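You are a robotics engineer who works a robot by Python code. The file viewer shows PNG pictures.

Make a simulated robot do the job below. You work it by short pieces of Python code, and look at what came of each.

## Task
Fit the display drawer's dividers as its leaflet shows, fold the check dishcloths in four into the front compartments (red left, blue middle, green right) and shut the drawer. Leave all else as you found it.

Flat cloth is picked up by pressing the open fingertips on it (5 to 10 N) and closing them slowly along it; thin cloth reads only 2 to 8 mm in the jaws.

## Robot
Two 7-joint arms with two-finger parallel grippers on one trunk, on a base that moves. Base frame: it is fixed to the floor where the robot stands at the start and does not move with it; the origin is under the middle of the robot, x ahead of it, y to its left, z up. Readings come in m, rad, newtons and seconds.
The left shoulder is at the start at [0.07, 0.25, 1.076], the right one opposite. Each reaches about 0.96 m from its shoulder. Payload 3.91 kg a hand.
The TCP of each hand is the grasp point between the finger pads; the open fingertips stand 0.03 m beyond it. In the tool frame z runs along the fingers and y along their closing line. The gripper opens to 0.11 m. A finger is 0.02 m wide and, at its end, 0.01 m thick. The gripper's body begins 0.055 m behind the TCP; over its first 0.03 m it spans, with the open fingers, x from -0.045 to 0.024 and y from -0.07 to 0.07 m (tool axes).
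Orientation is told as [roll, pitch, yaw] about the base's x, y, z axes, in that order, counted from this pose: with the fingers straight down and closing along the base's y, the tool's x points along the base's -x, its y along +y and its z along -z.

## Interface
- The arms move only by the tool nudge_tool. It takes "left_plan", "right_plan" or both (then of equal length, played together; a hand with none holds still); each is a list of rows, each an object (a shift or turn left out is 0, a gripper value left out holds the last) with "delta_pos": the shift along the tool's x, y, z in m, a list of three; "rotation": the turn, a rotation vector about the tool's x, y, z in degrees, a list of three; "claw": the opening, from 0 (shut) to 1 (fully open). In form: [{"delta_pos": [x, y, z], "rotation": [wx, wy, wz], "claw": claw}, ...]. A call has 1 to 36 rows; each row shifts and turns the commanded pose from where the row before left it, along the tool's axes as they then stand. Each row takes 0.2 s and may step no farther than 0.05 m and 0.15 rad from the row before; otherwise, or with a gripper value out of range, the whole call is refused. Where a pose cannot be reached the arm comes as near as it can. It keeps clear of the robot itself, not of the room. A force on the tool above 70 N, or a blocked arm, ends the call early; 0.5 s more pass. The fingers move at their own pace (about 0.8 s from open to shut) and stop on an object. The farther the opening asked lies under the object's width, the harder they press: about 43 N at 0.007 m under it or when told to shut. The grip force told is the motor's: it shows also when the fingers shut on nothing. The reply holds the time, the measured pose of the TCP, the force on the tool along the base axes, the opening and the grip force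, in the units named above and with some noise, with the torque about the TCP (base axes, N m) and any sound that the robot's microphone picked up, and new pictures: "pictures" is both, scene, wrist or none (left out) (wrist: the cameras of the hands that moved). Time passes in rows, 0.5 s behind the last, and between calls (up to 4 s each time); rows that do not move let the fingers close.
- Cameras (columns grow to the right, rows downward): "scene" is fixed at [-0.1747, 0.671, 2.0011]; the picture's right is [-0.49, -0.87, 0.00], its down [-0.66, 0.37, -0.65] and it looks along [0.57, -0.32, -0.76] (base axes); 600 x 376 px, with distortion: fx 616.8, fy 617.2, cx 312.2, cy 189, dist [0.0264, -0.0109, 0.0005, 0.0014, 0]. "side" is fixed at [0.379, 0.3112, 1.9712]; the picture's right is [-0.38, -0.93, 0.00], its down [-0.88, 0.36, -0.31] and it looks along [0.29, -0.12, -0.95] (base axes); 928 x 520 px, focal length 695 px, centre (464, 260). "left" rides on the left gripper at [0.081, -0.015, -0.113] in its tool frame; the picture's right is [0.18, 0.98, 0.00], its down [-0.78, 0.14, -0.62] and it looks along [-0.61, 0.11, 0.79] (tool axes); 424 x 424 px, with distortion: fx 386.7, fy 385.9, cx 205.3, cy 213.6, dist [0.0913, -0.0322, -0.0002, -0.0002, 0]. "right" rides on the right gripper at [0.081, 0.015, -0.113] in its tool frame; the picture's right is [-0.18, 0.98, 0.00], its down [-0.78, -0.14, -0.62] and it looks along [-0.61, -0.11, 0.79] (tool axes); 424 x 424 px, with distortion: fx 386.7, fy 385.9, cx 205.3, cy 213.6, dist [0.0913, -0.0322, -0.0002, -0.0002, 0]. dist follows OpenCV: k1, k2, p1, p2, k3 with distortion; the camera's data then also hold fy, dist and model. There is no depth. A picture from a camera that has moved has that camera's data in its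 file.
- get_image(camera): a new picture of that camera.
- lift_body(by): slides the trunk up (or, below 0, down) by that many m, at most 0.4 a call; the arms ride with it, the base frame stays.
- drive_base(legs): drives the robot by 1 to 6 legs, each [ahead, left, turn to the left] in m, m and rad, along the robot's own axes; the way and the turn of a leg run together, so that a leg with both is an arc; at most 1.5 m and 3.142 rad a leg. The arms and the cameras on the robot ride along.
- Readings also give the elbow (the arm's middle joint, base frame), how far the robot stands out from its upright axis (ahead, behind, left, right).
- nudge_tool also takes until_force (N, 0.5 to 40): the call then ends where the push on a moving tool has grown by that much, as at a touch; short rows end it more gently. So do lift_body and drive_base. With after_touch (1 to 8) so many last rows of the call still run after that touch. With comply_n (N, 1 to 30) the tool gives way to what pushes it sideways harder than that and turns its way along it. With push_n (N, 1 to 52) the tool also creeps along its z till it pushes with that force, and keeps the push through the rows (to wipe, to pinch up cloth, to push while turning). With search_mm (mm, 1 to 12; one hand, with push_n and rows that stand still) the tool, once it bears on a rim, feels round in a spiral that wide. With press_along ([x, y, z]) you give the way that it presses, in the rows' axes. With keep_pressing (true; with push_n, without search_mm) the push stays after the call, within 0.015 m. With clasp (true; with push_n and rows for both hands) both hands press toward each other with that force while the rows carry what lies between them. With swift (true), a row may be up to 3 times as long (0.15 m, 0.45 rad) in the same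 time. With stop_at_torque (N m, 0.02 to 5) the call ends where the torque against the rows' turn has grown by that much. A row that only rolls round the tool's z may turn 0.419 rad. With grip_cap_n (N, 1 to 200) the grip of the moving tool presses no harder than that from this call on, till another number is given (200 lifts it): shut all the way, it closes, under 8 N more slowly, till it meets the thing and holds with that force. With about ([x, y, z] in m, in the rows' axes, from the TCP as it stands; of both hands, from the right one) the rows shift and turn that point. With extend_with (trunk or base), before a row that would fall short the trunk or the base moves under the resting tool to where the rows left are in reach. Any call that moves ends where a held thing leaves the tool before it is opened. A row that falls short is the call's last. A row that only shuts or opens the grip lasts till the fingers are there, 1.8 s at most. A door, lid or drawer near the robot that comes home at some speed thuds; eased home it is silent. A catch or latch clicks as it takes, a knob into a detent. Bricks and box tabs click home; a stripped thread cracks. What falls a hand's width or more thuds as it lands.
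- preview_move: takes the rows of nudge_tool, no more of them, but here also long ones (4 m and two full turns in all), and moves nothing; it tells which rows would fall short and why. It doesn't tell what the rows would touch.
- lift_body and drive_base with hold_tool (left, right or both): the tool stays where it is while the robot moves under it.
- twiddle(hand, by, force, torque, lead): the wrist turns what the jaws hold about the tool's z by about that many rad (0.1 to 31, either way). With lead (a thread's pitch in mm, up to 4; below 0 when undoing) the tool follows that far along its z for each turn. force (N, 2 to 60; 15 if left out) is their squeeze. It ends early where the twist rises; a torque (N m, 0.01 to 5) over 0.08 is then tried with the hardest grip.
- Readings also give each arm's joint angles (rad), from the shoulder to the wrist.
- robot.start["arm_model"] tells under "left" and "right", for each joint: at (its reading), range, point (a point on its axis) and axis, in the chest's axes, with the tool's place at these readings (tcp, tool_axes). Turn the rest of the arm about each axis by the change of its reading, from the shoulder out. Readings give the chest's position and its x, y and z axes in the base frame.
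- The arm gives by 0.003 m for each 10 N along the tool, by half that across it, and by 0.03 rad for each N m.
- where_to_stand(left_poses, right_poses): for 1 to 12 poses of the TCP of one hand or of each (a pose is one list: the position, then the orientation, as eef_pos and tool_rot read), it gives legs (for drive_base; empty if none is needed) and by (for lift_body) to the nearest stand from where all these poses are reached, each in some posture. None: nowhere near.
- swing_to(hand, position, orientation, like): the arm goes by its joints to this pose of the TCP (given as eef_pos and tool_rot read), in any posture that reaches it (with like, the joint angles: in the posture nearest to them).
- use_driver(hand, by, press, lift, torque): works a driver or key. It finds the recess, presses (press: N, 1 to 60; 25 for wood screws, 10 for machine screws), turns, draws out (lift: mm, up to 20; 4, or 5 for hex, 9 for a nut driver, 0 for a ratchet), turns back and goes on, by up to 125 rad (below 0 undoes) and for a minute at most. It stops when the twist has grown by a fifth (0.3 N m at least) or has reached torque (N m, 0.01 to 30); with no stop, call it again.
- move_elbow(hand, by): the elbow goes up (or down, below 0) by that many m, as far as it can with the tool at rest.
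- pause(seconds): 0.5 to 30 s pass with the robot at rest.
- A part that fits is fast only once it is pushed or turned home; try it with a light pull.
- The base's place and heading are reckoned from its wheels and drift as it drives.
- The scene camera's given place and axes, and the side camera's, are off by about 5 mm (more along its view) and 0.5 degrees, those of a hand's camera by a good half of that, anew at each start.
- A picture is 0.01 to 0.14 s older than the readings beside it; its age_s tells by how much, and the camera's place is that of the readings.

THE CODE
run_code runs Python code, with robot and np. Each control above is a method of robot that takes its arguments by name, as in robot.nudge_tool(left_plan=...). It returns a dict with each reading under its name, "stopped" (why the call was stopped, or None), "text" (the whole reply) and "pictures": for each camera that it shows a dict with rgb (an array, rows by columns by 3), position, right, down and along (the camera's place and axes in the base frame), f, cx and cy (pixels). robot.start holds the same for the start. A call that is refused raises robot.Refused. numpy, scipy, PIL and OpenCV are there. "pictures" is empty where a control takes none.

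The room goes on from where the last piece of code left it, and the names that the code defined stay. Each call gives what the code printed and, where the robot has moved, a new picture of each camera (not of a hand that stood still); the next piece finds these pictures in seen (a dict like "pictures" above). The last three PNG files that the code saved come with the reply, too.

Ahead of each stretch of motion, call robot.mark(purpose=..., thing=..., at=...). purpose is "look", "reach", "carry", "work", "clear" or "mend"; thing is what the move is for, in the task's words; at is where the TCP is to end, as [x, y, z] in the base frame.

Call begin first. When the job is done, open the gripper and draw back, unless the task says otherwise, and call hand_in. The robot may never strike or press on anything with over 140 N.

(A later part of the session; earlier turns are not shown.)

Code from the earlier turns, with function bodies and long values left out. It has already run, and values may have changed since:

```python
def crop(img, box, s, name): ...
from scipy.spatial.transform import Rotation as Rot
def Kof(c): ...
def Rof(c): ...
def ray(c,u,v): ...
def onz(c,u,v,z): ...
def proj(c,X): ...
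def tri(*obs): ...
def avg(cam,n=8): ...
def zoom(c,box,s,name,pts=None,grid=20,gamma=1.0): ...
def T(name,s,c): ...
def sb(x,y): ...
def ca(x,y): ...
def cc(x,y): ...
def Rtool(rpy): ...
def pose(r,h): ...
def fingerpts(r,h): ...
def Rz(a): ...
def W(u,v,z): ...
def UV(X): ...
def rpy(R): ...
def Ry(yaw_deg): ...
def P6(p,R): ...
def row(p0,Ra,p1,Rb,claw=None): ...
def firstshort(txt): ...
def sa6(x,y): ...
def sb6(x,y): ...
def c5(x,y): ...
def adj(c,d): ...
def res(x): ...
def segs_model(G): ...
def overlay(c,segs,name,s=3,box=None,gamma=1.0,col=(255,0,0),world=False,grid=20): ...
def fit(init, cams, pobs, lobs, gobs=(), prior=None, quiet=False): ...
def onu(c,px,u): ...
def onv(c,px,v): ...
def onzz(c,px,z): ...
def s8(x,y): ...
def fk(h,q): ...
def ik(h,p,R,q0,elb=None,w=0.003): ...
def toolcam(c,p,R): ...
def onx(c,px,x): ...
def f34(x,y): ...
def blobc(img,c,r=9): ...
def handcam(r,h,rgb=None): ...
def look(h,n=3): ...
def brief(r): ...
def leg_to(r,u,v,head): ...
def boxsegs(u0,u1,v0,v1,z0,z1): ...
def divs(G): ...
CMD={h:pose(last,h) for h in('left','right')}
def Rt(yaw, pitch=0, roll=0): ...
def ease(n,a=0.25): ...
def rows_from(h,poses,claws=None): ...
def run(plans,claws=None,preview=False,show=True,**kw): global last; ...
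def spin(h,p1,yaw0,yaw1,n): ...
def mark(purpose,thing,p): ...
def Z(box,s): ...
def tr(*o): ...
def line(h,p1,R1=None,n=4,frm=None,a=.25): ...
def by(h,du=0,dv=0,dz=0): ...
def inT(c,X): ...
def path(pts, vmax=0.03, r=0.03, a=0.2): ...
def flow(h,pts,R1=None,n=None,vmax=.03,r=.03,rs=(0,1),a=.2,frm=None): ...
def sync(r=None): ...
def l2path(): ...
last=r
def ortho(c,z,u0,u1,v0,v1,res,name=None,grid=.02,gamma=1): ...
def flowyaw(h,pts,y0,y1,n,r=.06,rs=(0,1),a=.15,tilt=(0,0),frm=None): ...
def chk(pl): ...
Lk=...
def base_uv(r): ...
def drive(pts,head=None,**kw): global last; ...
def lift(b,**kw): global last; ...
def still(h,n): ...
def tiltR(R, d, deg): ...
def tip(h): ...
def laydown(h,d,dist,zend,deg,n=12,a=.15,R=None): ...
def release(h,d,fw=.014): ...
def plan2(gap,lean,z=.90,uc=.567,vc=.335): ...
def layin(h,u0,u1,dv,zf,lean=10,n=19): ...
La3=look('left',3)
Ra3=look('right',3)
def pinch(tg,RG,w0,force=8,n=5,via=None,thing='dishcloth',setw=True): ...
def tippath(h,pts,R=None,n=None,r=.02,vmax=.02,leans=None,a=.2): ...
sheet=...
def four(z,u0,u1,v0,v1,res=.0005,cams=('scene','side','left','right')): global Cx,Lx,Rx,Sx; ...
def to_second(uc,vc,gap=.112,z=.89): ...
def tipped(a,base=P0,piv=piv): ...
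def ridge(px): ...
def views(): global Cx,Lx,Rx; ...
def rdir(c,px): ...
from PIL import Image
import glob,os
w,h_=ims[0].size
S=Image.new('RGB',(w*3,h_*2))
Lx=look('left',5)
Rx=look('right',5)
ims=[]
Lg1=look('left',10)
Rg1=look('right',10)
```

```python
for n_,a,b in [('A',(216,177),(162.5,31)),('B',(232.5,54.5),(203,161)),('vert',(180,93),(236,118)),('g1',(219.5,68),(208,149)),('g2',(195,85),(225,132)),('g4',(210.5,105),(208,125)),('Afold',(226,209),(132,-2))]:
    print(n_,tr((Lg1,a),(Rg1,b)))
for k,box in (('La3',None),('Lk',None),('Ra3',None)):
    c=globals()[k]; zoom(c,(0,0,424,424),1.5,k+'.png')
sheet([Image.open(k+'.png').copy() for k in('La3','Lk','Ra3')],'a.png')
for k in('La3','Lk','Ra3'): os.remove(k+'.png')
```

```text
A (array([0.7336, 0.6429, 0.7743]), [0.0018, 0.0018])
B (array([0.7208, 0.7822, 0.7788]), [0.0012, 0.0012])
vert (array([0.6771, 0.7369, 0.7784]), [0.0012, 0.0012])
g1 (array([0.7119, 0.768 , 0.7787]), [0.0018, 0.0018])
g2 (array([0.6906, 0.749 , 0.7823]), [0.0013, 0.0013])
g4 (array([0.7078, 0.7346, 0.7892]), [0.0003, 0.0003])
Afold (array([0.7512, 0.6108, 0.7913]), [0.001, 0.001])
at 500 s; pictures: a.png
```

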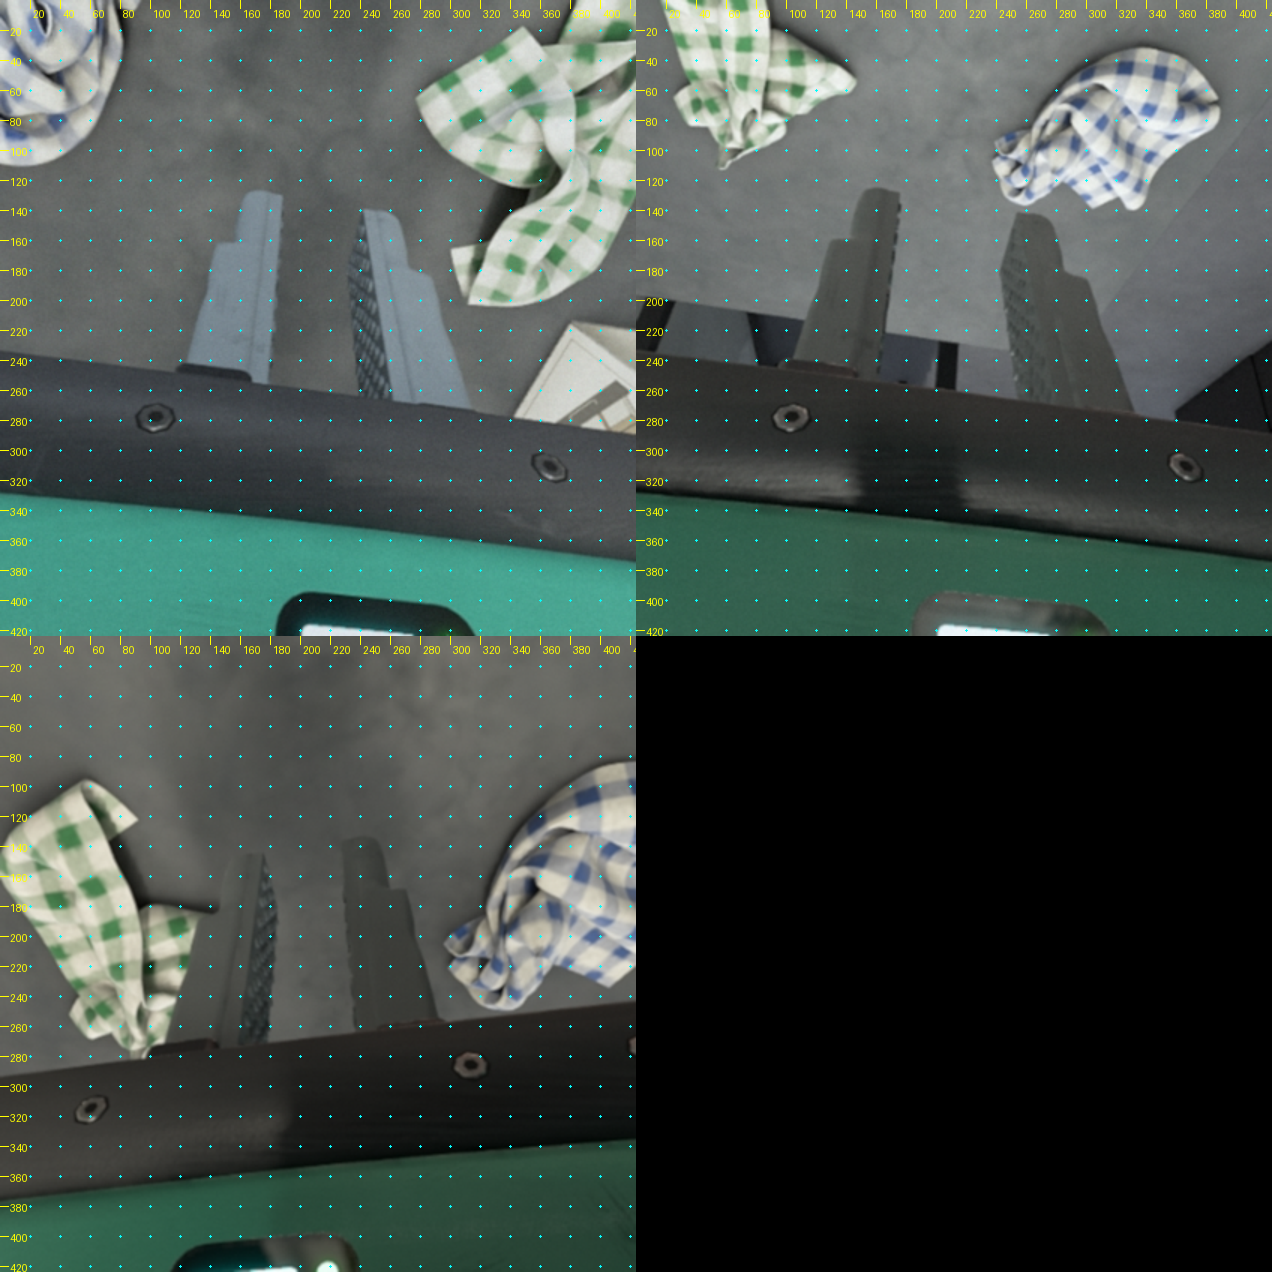

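```python
sync()
n=31
pr=flowyaw('right',[W(.70,.70,1.0),W(.714,.768,.93),W(.714,.770,.875)],90,309,n,r=.06,rs=(0,.97),a=.08)
pl_=flowyaw('left',[W(.76,.92,1.04),W(.83,.935,.96)],-90,-121,20,r=.06); pl_+= [pl_[-1]]*(n-20)
pl={'left':pl_,'right':pr}; chk(pl)
r=run(pl,preview=True)
if 'every row is in reach' in r['text']:
    mark('reach','green dishcloth',pr[-1][0])
    r=run(pl,{'left':[.022/.11]*n,'right':[.03/.11]*n})
    Lg2=look('left',8); Rg2=look('right',8)
    im=np.hstack([Lg2['rgb'],Rg2['rgb']])
    Image.fromarray(im).resize((1696,848),Image.LANCZOS).save('lr.png')
```

```text
left 31 max step 0.0134 1.81 (8.59)
right 31 max step 0.008 7.87 (8.59)
every row is in reach
t 507.1 stopped None
left uvz [0.8305 0.9355 0.9602] rpy [   0.11    0.   -121.01] F [-0.2 -0.3 -0.2] T [ 0.01 -0.02  0.01] w 0.0226 g 0.0 q [ 1.62  0.3  -1.84  0.91  1.76 -1.39 -1.52]
right uvz [0.7143 0.7705 0.8743] rpy [ -0.29   0.   -50.82] F [ 0.1 -0.1 -0.7] T [0.01 0.01 0.  ] w 0.0301 g 0.0 q [ 1.51  0.18 -1.85  1.23 -1.53  1.28 -1.2 ]
{"left joints allow a turn about the tool's z of": [1.396, -4.538], "right joints allow a turn about the tool's z of": [4.189, -1.745]}
at 507 s; pictures: scene, right, left, side, lr.png
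```

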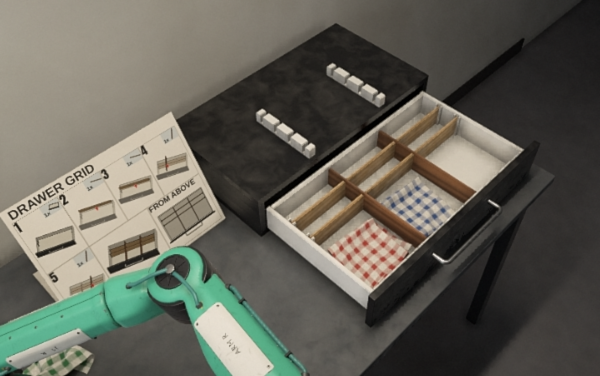

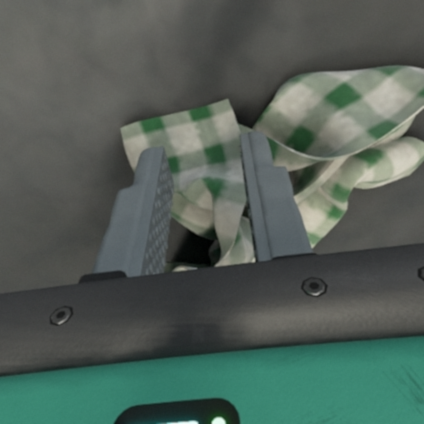

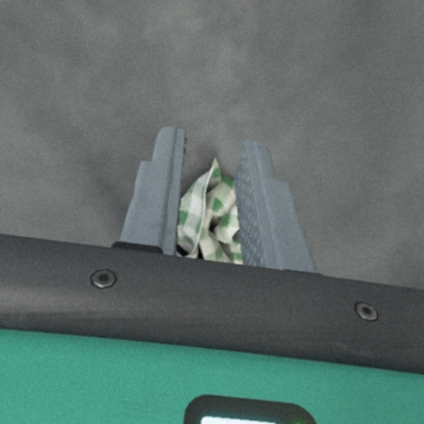

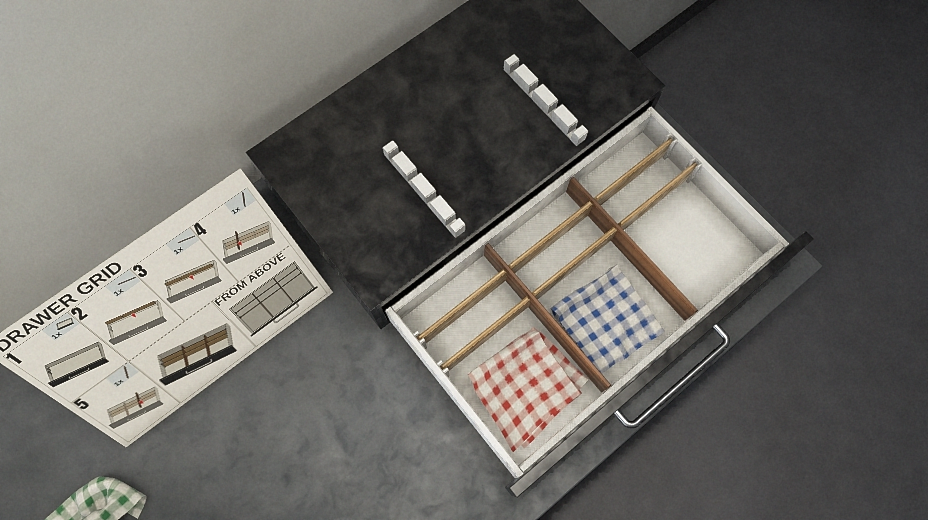

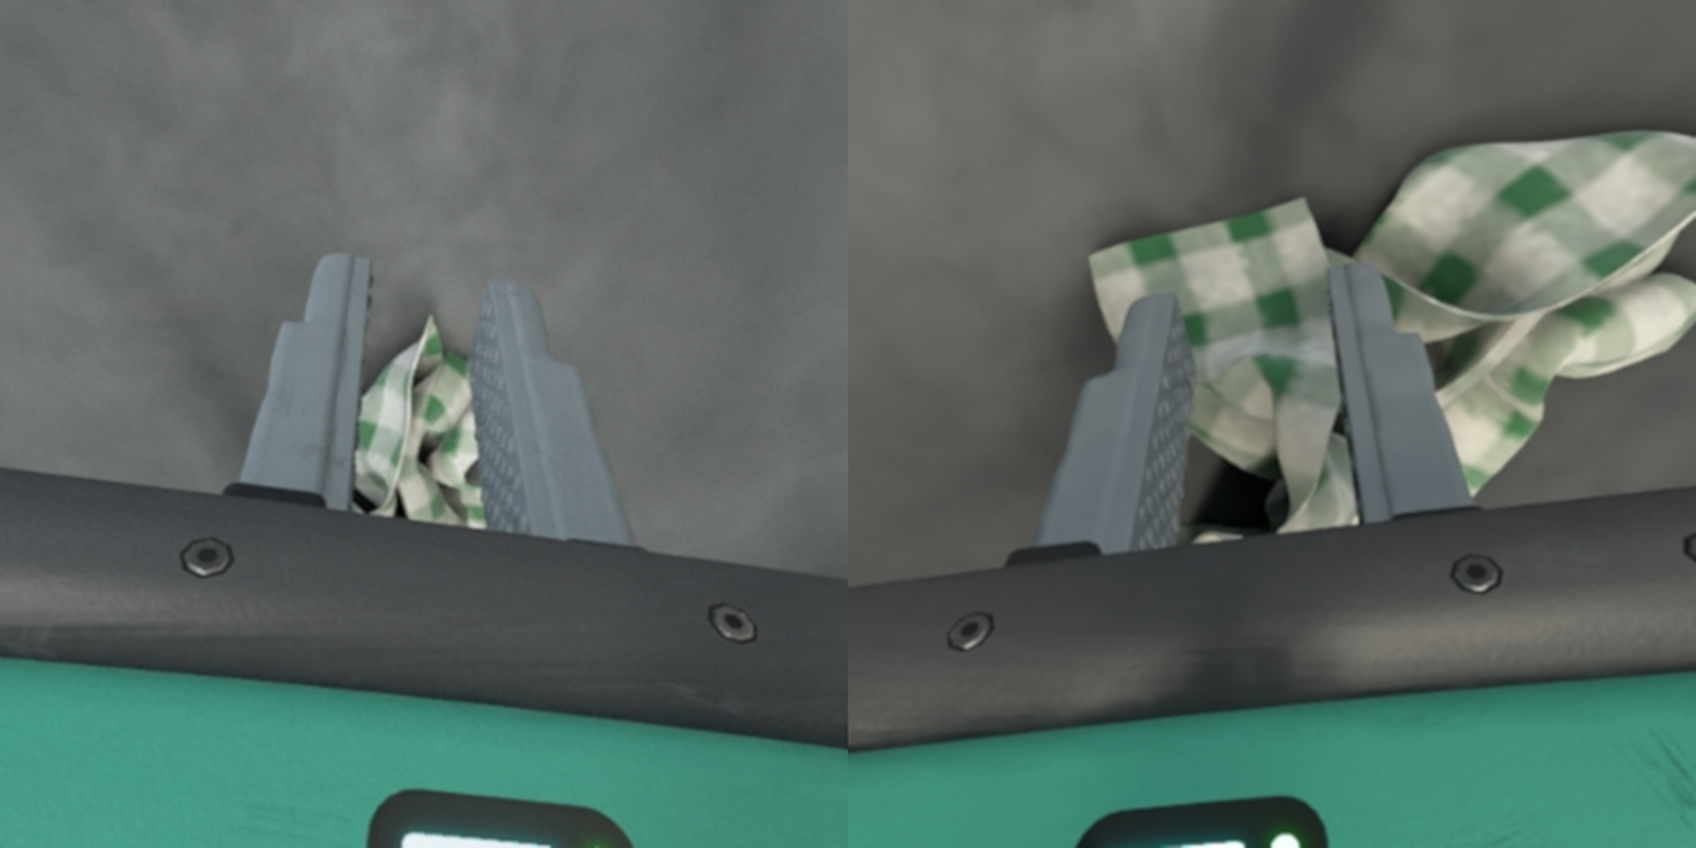

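```python
zoom(Rg2,(105,80,295,200),8,'z.png',gamma=.9)
ortho(Rg2,.783,.66,.80,.70,.84,.00015,'a.png',grid=.01)
print('B',tr((Rg2,(228,99)),(Rg1,(203,161))),tr((Rg2,(228,99)),(Lg1,(232.5,54.5))))
print('vert',tr((Rg2,(121,128)),(Rg1,(236,118))))
print('g1',tr((Rg2,(200,113)),(Rg1,(208,149))))
print('g3',tr((Rg2,(214,153.5)),(Lg1,(234,87))))
print('SS',tr((Lg2,(216,158)),(Lk,(59,112))))
zoom(Lg2,(165,145,255,265),8,'b.png',gamma=.9)
```

```text
B (array([0.7223, 0.7784, 0.786 ]), [0.0011, 0.0011]) (array([0.7128, 0.7949, 0.8322]), [0.0016, 0.0016])
vert (array([0.6793, 0.734 , 0.7849]), [0.0009, 0.0009])
g1 (array([0.7137, 0.7643, 0.7859]), [0.0005, 0.0005])
g3 (array([0.7193, 0.7718, 0.8367]), [0.0011, 0.0011])
SS (array([0.8108, 0.8543, 0.7883]), [0.0037, 0.0037])
at 507 s; pictures: z.png, a.png, b.png
```

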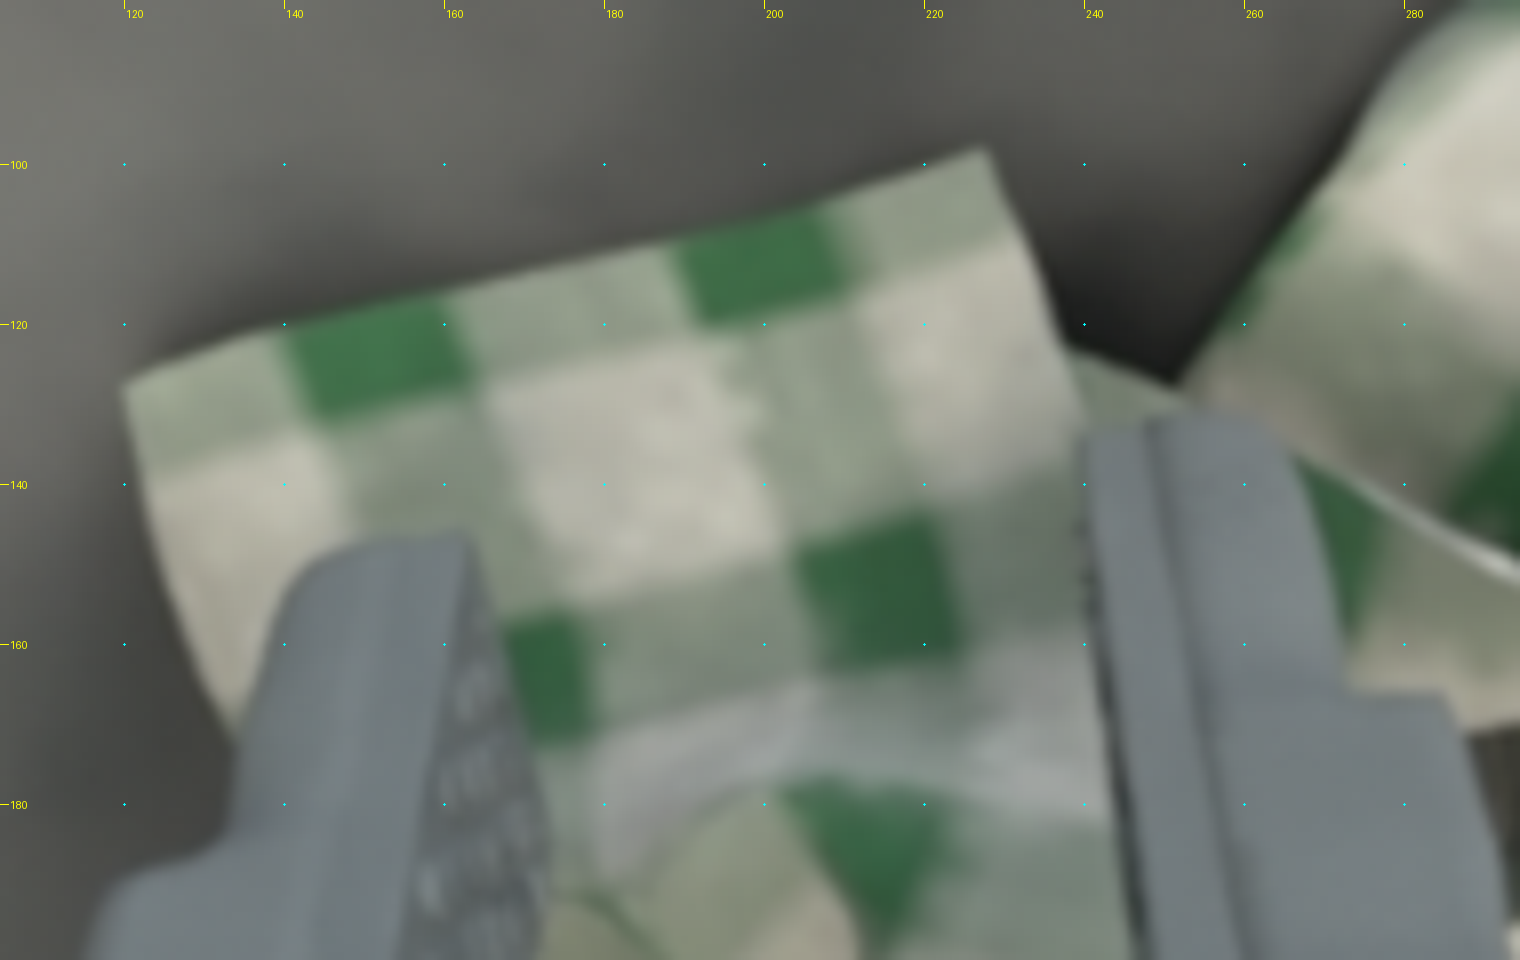

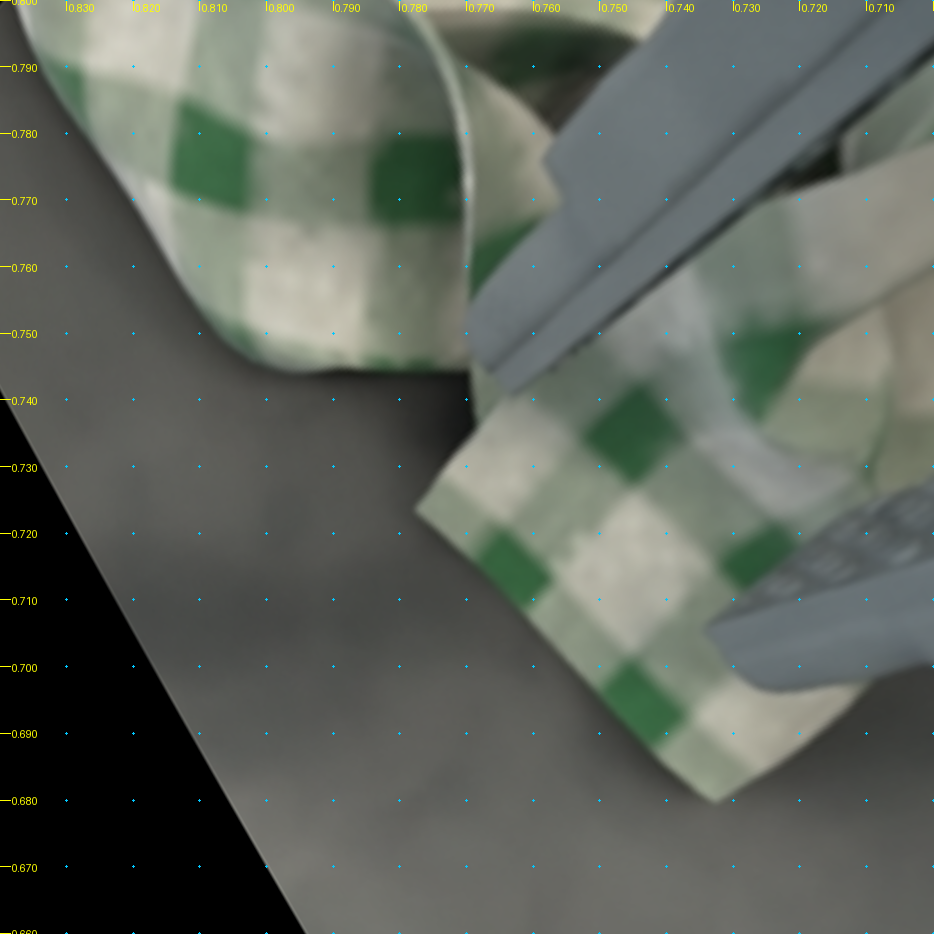

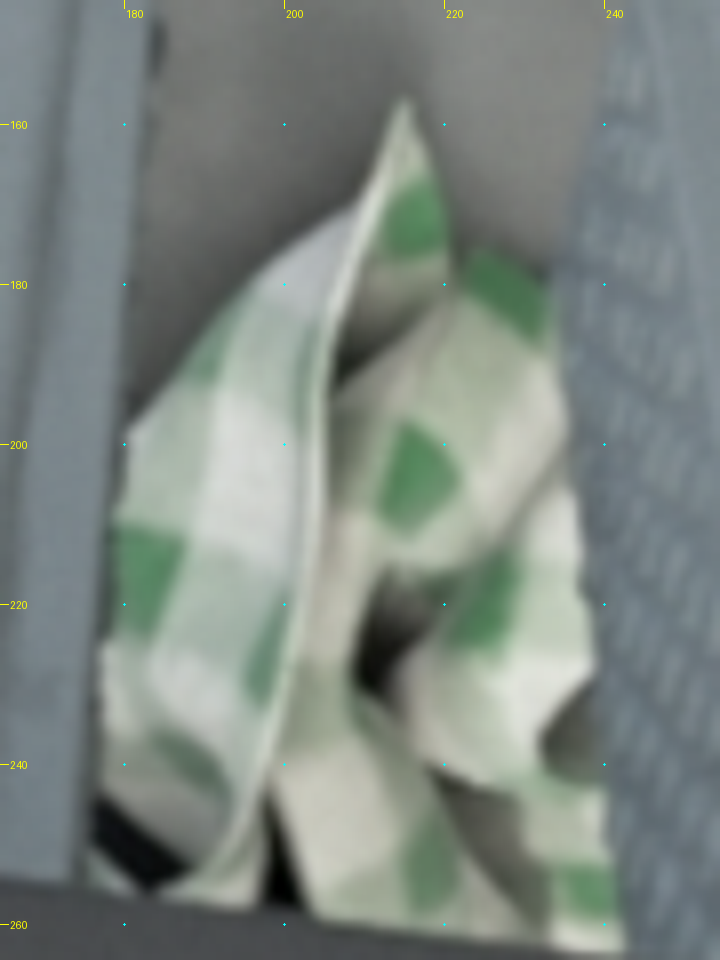

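```python
zoom(Lk,(20,50,110,125),10,'b.png',gamma=.9); zoom(Rg2,(240,50,424,220),5,'c.png',gamma=.9)
zoom(Ra3,(40,215,140,290),9,'z.png',gamma=.9)
sheet([Image.open(f).copy() for f in('c.png','b.png','z.png')],'a.png')
for f in('c.png','b.png','z.png'): os.remove(f)
```

```text
at 507 s; pictures: a.png
```

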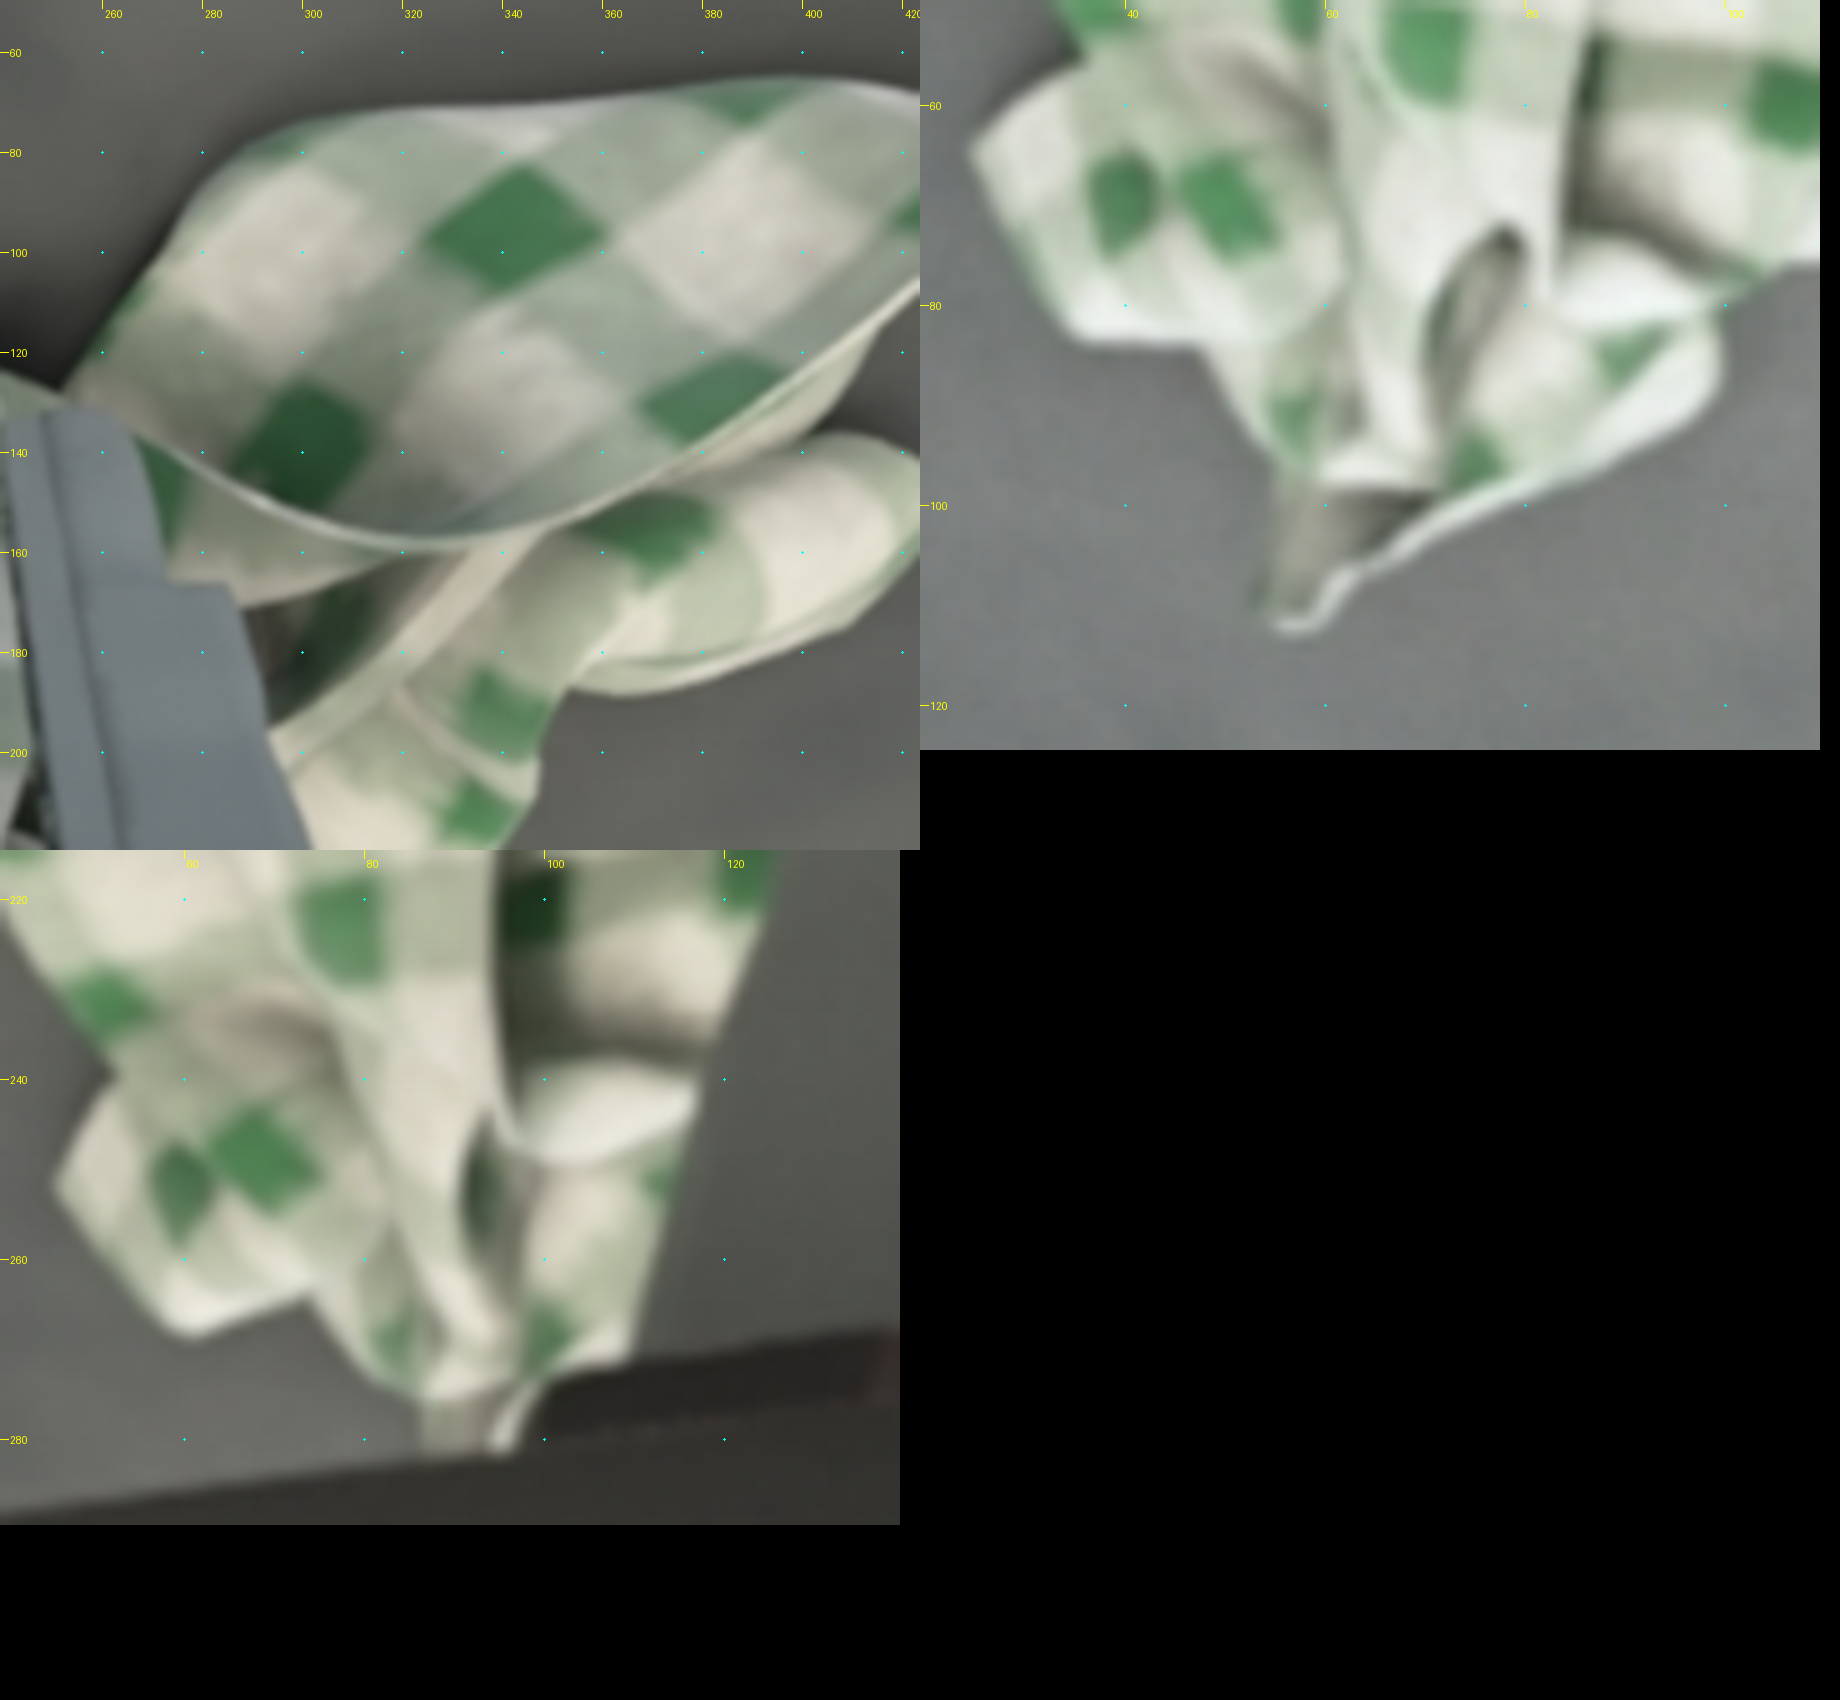

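```python
zoom(La3,(300,10,420,170),6,'b.png',gamma=1.3,grid=10); zoom(Rg2,(170,130,290,290),6,'c.png',gamma=.9,grid=10)
zoom(Lg1,(200,40,320,200),6,'z.png',gamma=1.3,grid=10); zoom(Ra3,(40,120,160,280),6,'y.png',gamma=1.1,grid=10)
ims=[Image.open(f).copy() for f in('b.png','z.png','c.png','y.png')]
sheet(ims,'a.png')
for f in('c.png','b.png','z.png','y.png'): os.remove(f)
```

```text
at 507 s; pictures: a.png
```

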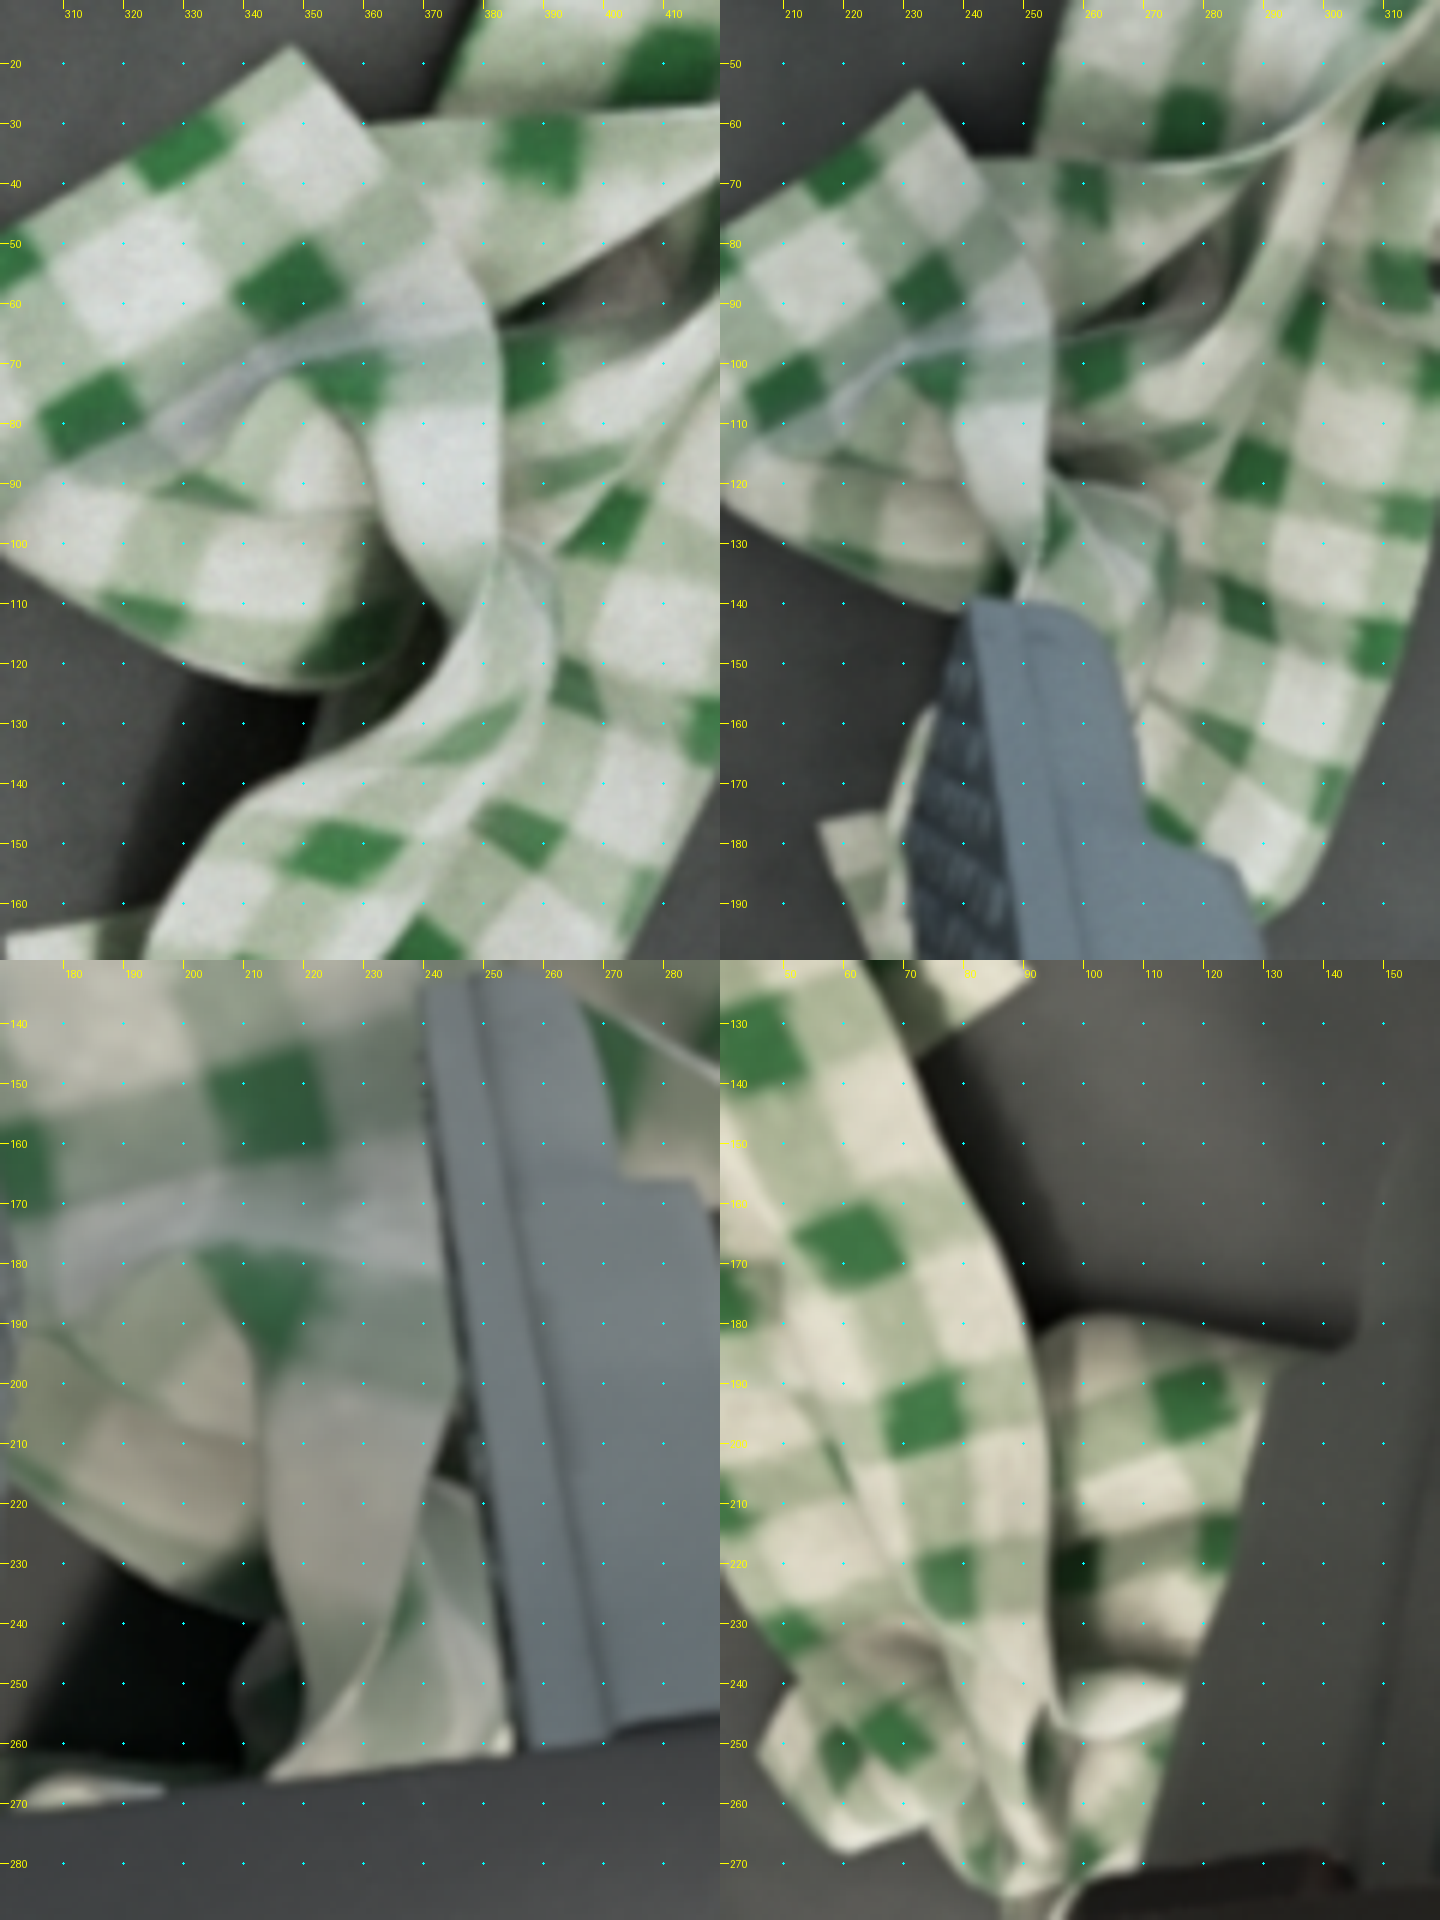

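```python
def oz(c,p,z): return np.array(onzz(c,p,z))
for n_,a,b,z in [('B',(347.5,17),(232.5,54.5),.783),('vert',(277,66),(180,93),.782),('A',(300.5,165.5),(216,177),.779)]:
    print(n_,oz(La3,a,z),oz(Lg1,b,z))
print('A r',oz(Ra3,(91,122),.783),oz(Rg1,(162.5,31),.783))
dL=np.mean([oz(Lg1,b,z)-oz(La3,a,z) for a,b,z in[((347.5,17),(232.5,54.5),.783),((277,66),(180,93),.782)]],0)
dR=oz(Rg1,(162.5,31),.783)-oz(Ra3,(91,122),.783)
La4=dict(La3); La4['position']=La3['position']+W(dL[0],dL[1],0)
Ra4=dict(Ra3); Ra4['position']=Ra3['position']+W(dR[0],dR[1],0)
print(dL,dR)
for n_,a,b in [('s26',(363,35),(243,71)),('s38',(372,46),(249,81)),('s56',(382,64),(255,95)),('s68',(383,77),(255,107)),('s86',(380,103),(252,131)),('g8',(356,73),(235,102)),('g9',(347.5,57),(234,87))]:
    print(n_,tr((La4,a),(Lg1,b)))
for n_,a,b in [('g5',(373,131),(73,195)),('g4',(356,151),(62,167)),('g5b',(356,151),(73,195)),('g6b',(377,131),(77,222))]:
    print(n_,tr((La4,a),(Ra4,b)))
for n_,a,b in [('g3',(46,133),(121,37)),('g4',(62,167),(135,75)),('g5',(73,195),(146,107)),('g6',(77,222),(149,138))]:
    print(n_,tr((Ra4,a),(Rg1,b)))
for n_,a,b in [('s68',(383,77),(245,203)),('s86',(380,103),(233,243))]:
    print(n_,tr((La4,a),(Rg2,b)))
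```

```text
B [0.7216 0.7739 0.783 ] [0.7192 0.7833 0.783 ]
vert [0.679  0.7288 0.782 ] [0.6759 0.7383 0.782 ]
A [0.7334 0.6372 0.779 ] [0.7311 0.646  0.779 ]
A r [0.7368 0.631  0.783 ] [0.7342 0.6411 0.783 ]
[-0.0028  0.0095  0.    ] [-0.0026  0.0101  0.    ]
s26 (array([0.7298, 0.7759, 0.7996]), [0.0003, 0.0003])
s38 (array([0.7356, 0.7715, 0.8099]), [0.0005, 0.0005])
s56 (array([0.7418, 0.7645, 0.8242]), [0.0002, 0.0002])
s68 (array([0.7426, 0.7578, 0.8335]), [0.0003, 0.0003])
s86 (array([0.7421, 0.7432, 0.849 ]), [0.0013, 0.0013])
g8 (array([0.7256, 0.7555, 0.825 ]), [0.0002, 0.0002])
g9 (array([0.7255, 0.759 , 0.7977]), [0.0002, 0.0002])
g5 (array([0.7711, 0.7052, 0.8041]), [0.0002, 0.0002])
g4 (array([0.7733, 0.6782, 0.7923]), [0.0015, 0.0015])
g5b (array([0.758 , 0.6923, 0.8232]), [0.0026, 0.0026])
g6b (array([0.7609, 0.717 , 0.8333]), [0.0024, 0.0024])
g3 (array([0.7661, 0.6343, 0.8099]), [0.0001, 0.0001])
g4 (array([0.7611, 0.6637, 0.8199]), [0.0004, 0.0004])
g5 (array([0.7575, 0.6892, 0.8297]), [0.0002, 0.0002])
g6 (array([0.7613, 0.7155, 0.8371]), [0.0005, 0.0005])
s68 (array([0.7392, 0.7604, 0.8446]), [0.0022, 0.0022])
s86 (array([0.7398, 0.7468, 0.8578]), [0.0028, 0.0028])
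at 507 s; pictures: none, as the robot has not moved
```

```python
q0=np.array(last['left_joint angles'])
for ang in (46,60,75):
  d=(np.cos(np.radians(ang)),np.sin(np.radians(ang)))
  for lean in (35,40,45,50):
    R=tiltR(Rt(ang-180),d,lean); t=W(.727,.762,.797); p=t-.03*R[:,2]
    q,e,el=ik('left',p,R,q0)
    cam=p+R@np.array([.081,-.015,-.113])
    print(ang,lean,np.round(q,2),round(e,4),'elbow',UV(el),'cam',UV(cam))
```

```text
46 35 [ 2.85  0.61 -2.55  0.14  1.87 -1.99 -2.76] 0.4612 elbow [0.303  0.4014 0.3158] cam [0.8193 0.8792 0.8677]
46 40 [ 2.89  0.66 -2.55  0.18  2.18 -1.99 -2.42] 0.4689 elbow [0.2939 0.4219 0.3081] cam [0.8232 0.8832 0.8545]
46 45 [ 2.89  0.8  -2.37  0.23  2.84 -1.99 -1.59] 0.481 elbow [0.294  0.4618 0.2779] cam [0.8262 0.8864 0.8408]
46 50 [ 2.55  0.86 -1.01  0.21  2.84 -1.99 -0.46] 0.478 elbow [0.3535 0.4612 0.2343] cam [0.8285 0.8887 0.8269]
60 35 [ 2.9   0.67 -2.55  0.14  2.31 -1.99 -2.1 ] 0.4639 elbow [0.2893 0.4248 0.3086] cam [0.7882 0.898  0.8677]
60 40 [ 2.91  0.72 -2.55  0.16  2.61 -1.99 -1.8 ] 0.4687 elbow [0.2882 0.4417 0.2973] cam [0.791  0.9028 0.8545]
60 45 [ 2.89  0.78 -2.4   0.17  2.84 -1.99 -1.45] 0.4708 elbow [0.2942 0.4569 0.282 ] cam [0.7932 0.9067 0.8408]
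60 50 [ 2.81  0.84 -1.98  0.16  2.84 -1.99 -1.09] 0.4694 elbow [0.3087 0.4658 0.2653] cam [0.7948 0.9095 0.8269]
75 35 [ 2.9   0.69 -2.38  0.11  2.29 -1.99 -1.74] 0.4577 elbow [0.2877 0.4289 0.3066] cam [0.7509 0.9092 0.8677]
75 40 [ 2.9   0.72 -2.39  0.11  2.52 -1.99 -1.55] 0.4594 elbow [0.2892 0.44   0.298 ] cam [0.7524 0.9146 0.8545]
75 45 [ 2.87  0.77 -2.    0.11  2.37 -1.99 -1.33] 0.4583 elbow [0.2931 0.4497 0.2885] cam [0.7535 0.9189 0.8408]
75 50 [ 2.81  0.8  -1.27  0.1   1.9  -1.99 -1.13] 0.4539 elbow [0.2983 0.4574 0.2792] cam [0.7543 0.922  0.8269]
at 507 s; pictures: none, as the robot has not moved
```

```python
def ikb(h,p,R,q0=None):
    C=np.array(last['chest axes']).T; c=np.array(last['chest position'])
    q0=np.array(last[h+'_joint angles']) if q0 is None else q0
    q,e,el=ik(h,C.T@(p-c),C.T@R,q0); a,B,pts,_=fk(h,q)
    return q,e,np.degrees(Rot.from_matrix(B@(C.T@R).T).magnitude()),UV(C@el+c)
print(ikb('left',*CMD['left']))
for ang in (46,60,75,90):
  d=(np.cos(np.radians(ang)),np.sin(np.radians(ang)))
  for lean in (35,42,50):
    R=tiltR(Rt(ang-180),d,lean); t=W(.727,.762,.797); p=t-.03*R[:,2]
    q,e,ea,el=ikb('left',p,R)
    cam=p+R@np.array([.081,-.015,-.113])
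    print(ang,lean,np.round(q,2),round(e,4),round(ea,1),'elbow',el,'cam',UV(cam))
```

```text
(array([ 1.6069,  0.282 , -1.8372,  0.8761,  1.7627, -1.3971, -1.5368]), np.float64(3.0083740521047443e-06), np.float64(0.000409262519489043), array([0.5129, 1.117 , 1.2103]))
46 35 [ 1.27  0.06 -1.61  0.6   2.05 -1.45 -1.89] 0.0001 0.0 elbow [0.5053 1.028  1.0821] cam [0.8193 0.8792 0.8677]
46 42 [ 1.24 -0.01 -1.55  0.41  2.1  -1.56 -2.01] 0.0001 0.0 elbow [0.501  0.9999 1.0715] cam [0.8245 0.8846 0.8491]
46 50 [ 1.22 -0.13 -1.48  0.11  2.13 -1.7  -2.16] 0.0068 0.8 elbow [0.4934 0.9541 1.0666] cam [0.8285 0.8887 0.8269]
60 35 [ 1.27  0.19 -1.62  0.83  2.05 -1.26 -1.61] 0.0 0.0 elbow [0.5014 1.0789 1.0816] cam [0.7882 0.898  0.8677]
60 42 [ 1.22  0.17 -1.55  0.75  2.13 -1.31 -1.71] 0.0 0.0 elbow [0.497  1.0737 1.0666] cam [0.7919 0.9045 0.8491]
60 50 [ 1.18  0.14 -1.48  0.62  2.2  -1.4  -1.81] 0.0 0.0 elbow [0.4925 1.06   1.051 ] cam [0.7948 0.9095 0.8269]
75 35 [ 1.27  0.29 -1.65  1.03  2.02 -1.04 -1.3 ] 0.0 0.0 elbow [0.4945 1.1192 1.0852] cam [0.7509 0.9092 0.8677]
75 42 [ 1.22  0.3  -1.58  0.99  2.1  -1.06 -1.42] 0.0 0.0 elbow [0.4868 1.1246 1.0667] cam [0.7529 0.9165 0.8491]
75 50 [ 1.15  0.31 -1.49  0.93  2.2  -1.1  -1.54] 0.0 0.0 elbow [0.4779 1.1253 1.0453] cam [0.7543 0.922  0.8269]
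90 35 [ 1.29  0.36 -1.71  1.2   1.92 -0.83 -0.96] 0.0 0.0 elbow [0.4893 1.147  1.0948] cam [0.712  0.9104 0.8677]
90 42 [ 1.23  0.39 -1.64  1.19  2.02 -0.8  -1.09] 0.0 0.0 elbow [0.4785 1.1592 1.0747] cam [0.712  0.9179 0.8491]
90 50 [ 1.15  0.42 -1.55  1.16  2.12 -0.79 -1.25] 0.0 0.0 elbow [0.4643 1.1678 1.0481] cam [0.712  0.9236 0.8269]
at 507 s; pictures: none, as the robot has not moved
```

```python
sync()
ang=65; d=(np.cos(np.radians(ang)),np.sin(np.radians(ang)))
RB=tiltR(Rt(ang-180),d,45); tB=W(.7255,.7615,.797)
n=16
pl={'left':flow('left',[W(.80,.90,.93),tB-.075*RB[:,2]],RB,n=n,r=.05),
    'right':flowyaw('right',[W(.71,.755,.92),W(.70,.60,.92)],309,340,12,r=.04)}
pl['right']+=[pl['right'][-1]]*4
chk(pl); r=run(pl,preview=True)
if 'every row is in reach' in r['text']:
    mark('reach','green dishcloth',pl['left'][-1][0])
    r=run(pl,{'left':[.024/.11]*n,'right':[.034/.11]*n})
    Lg3=look('left',8); Rg3=look('right',8)
    im=np.hstack([Lg3['rgb'],Rg3['rgb']])
    Image.fromarray(im).resize((1696,848),Image.LANCZOS).save('lr.png')
```

```text
left 16 max step 0.0144 3.49 (8.59)
right 16 max step 0.019 3.02 (8.59)
every row is in reach
t 511.4 stopped None
left uvz [0.7474 0.8102 0.8507] rpy [  -0.17  -44.69 -114.99] F [-0.2 -0.1  0.2] T [ 0.01 -0.03  0.01] w 0.0226 g 0.1 q [ 1.25  0.28 -1.52  0.86  2.17 -1.29 -1.63]
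right uvz [0.7003 0.6002 0.9203] rpy [  0.29  -0.17 -20.22] F [-0.1 -0.2 -0.7] T [ 0.03 -0.02  0.  ] w 0.0339 g 0.0 q [ 1.61  0.57 -1.86  1.52 -1.53  1.29 -1.85]
{"left joints allow a turn about the tool's z of": [1.396, -4.887], "right joints allow a turn about the tool's z of": [4.887, -1.047]}
at 511 s; pictures: scene, right, left, side, lr.png
```

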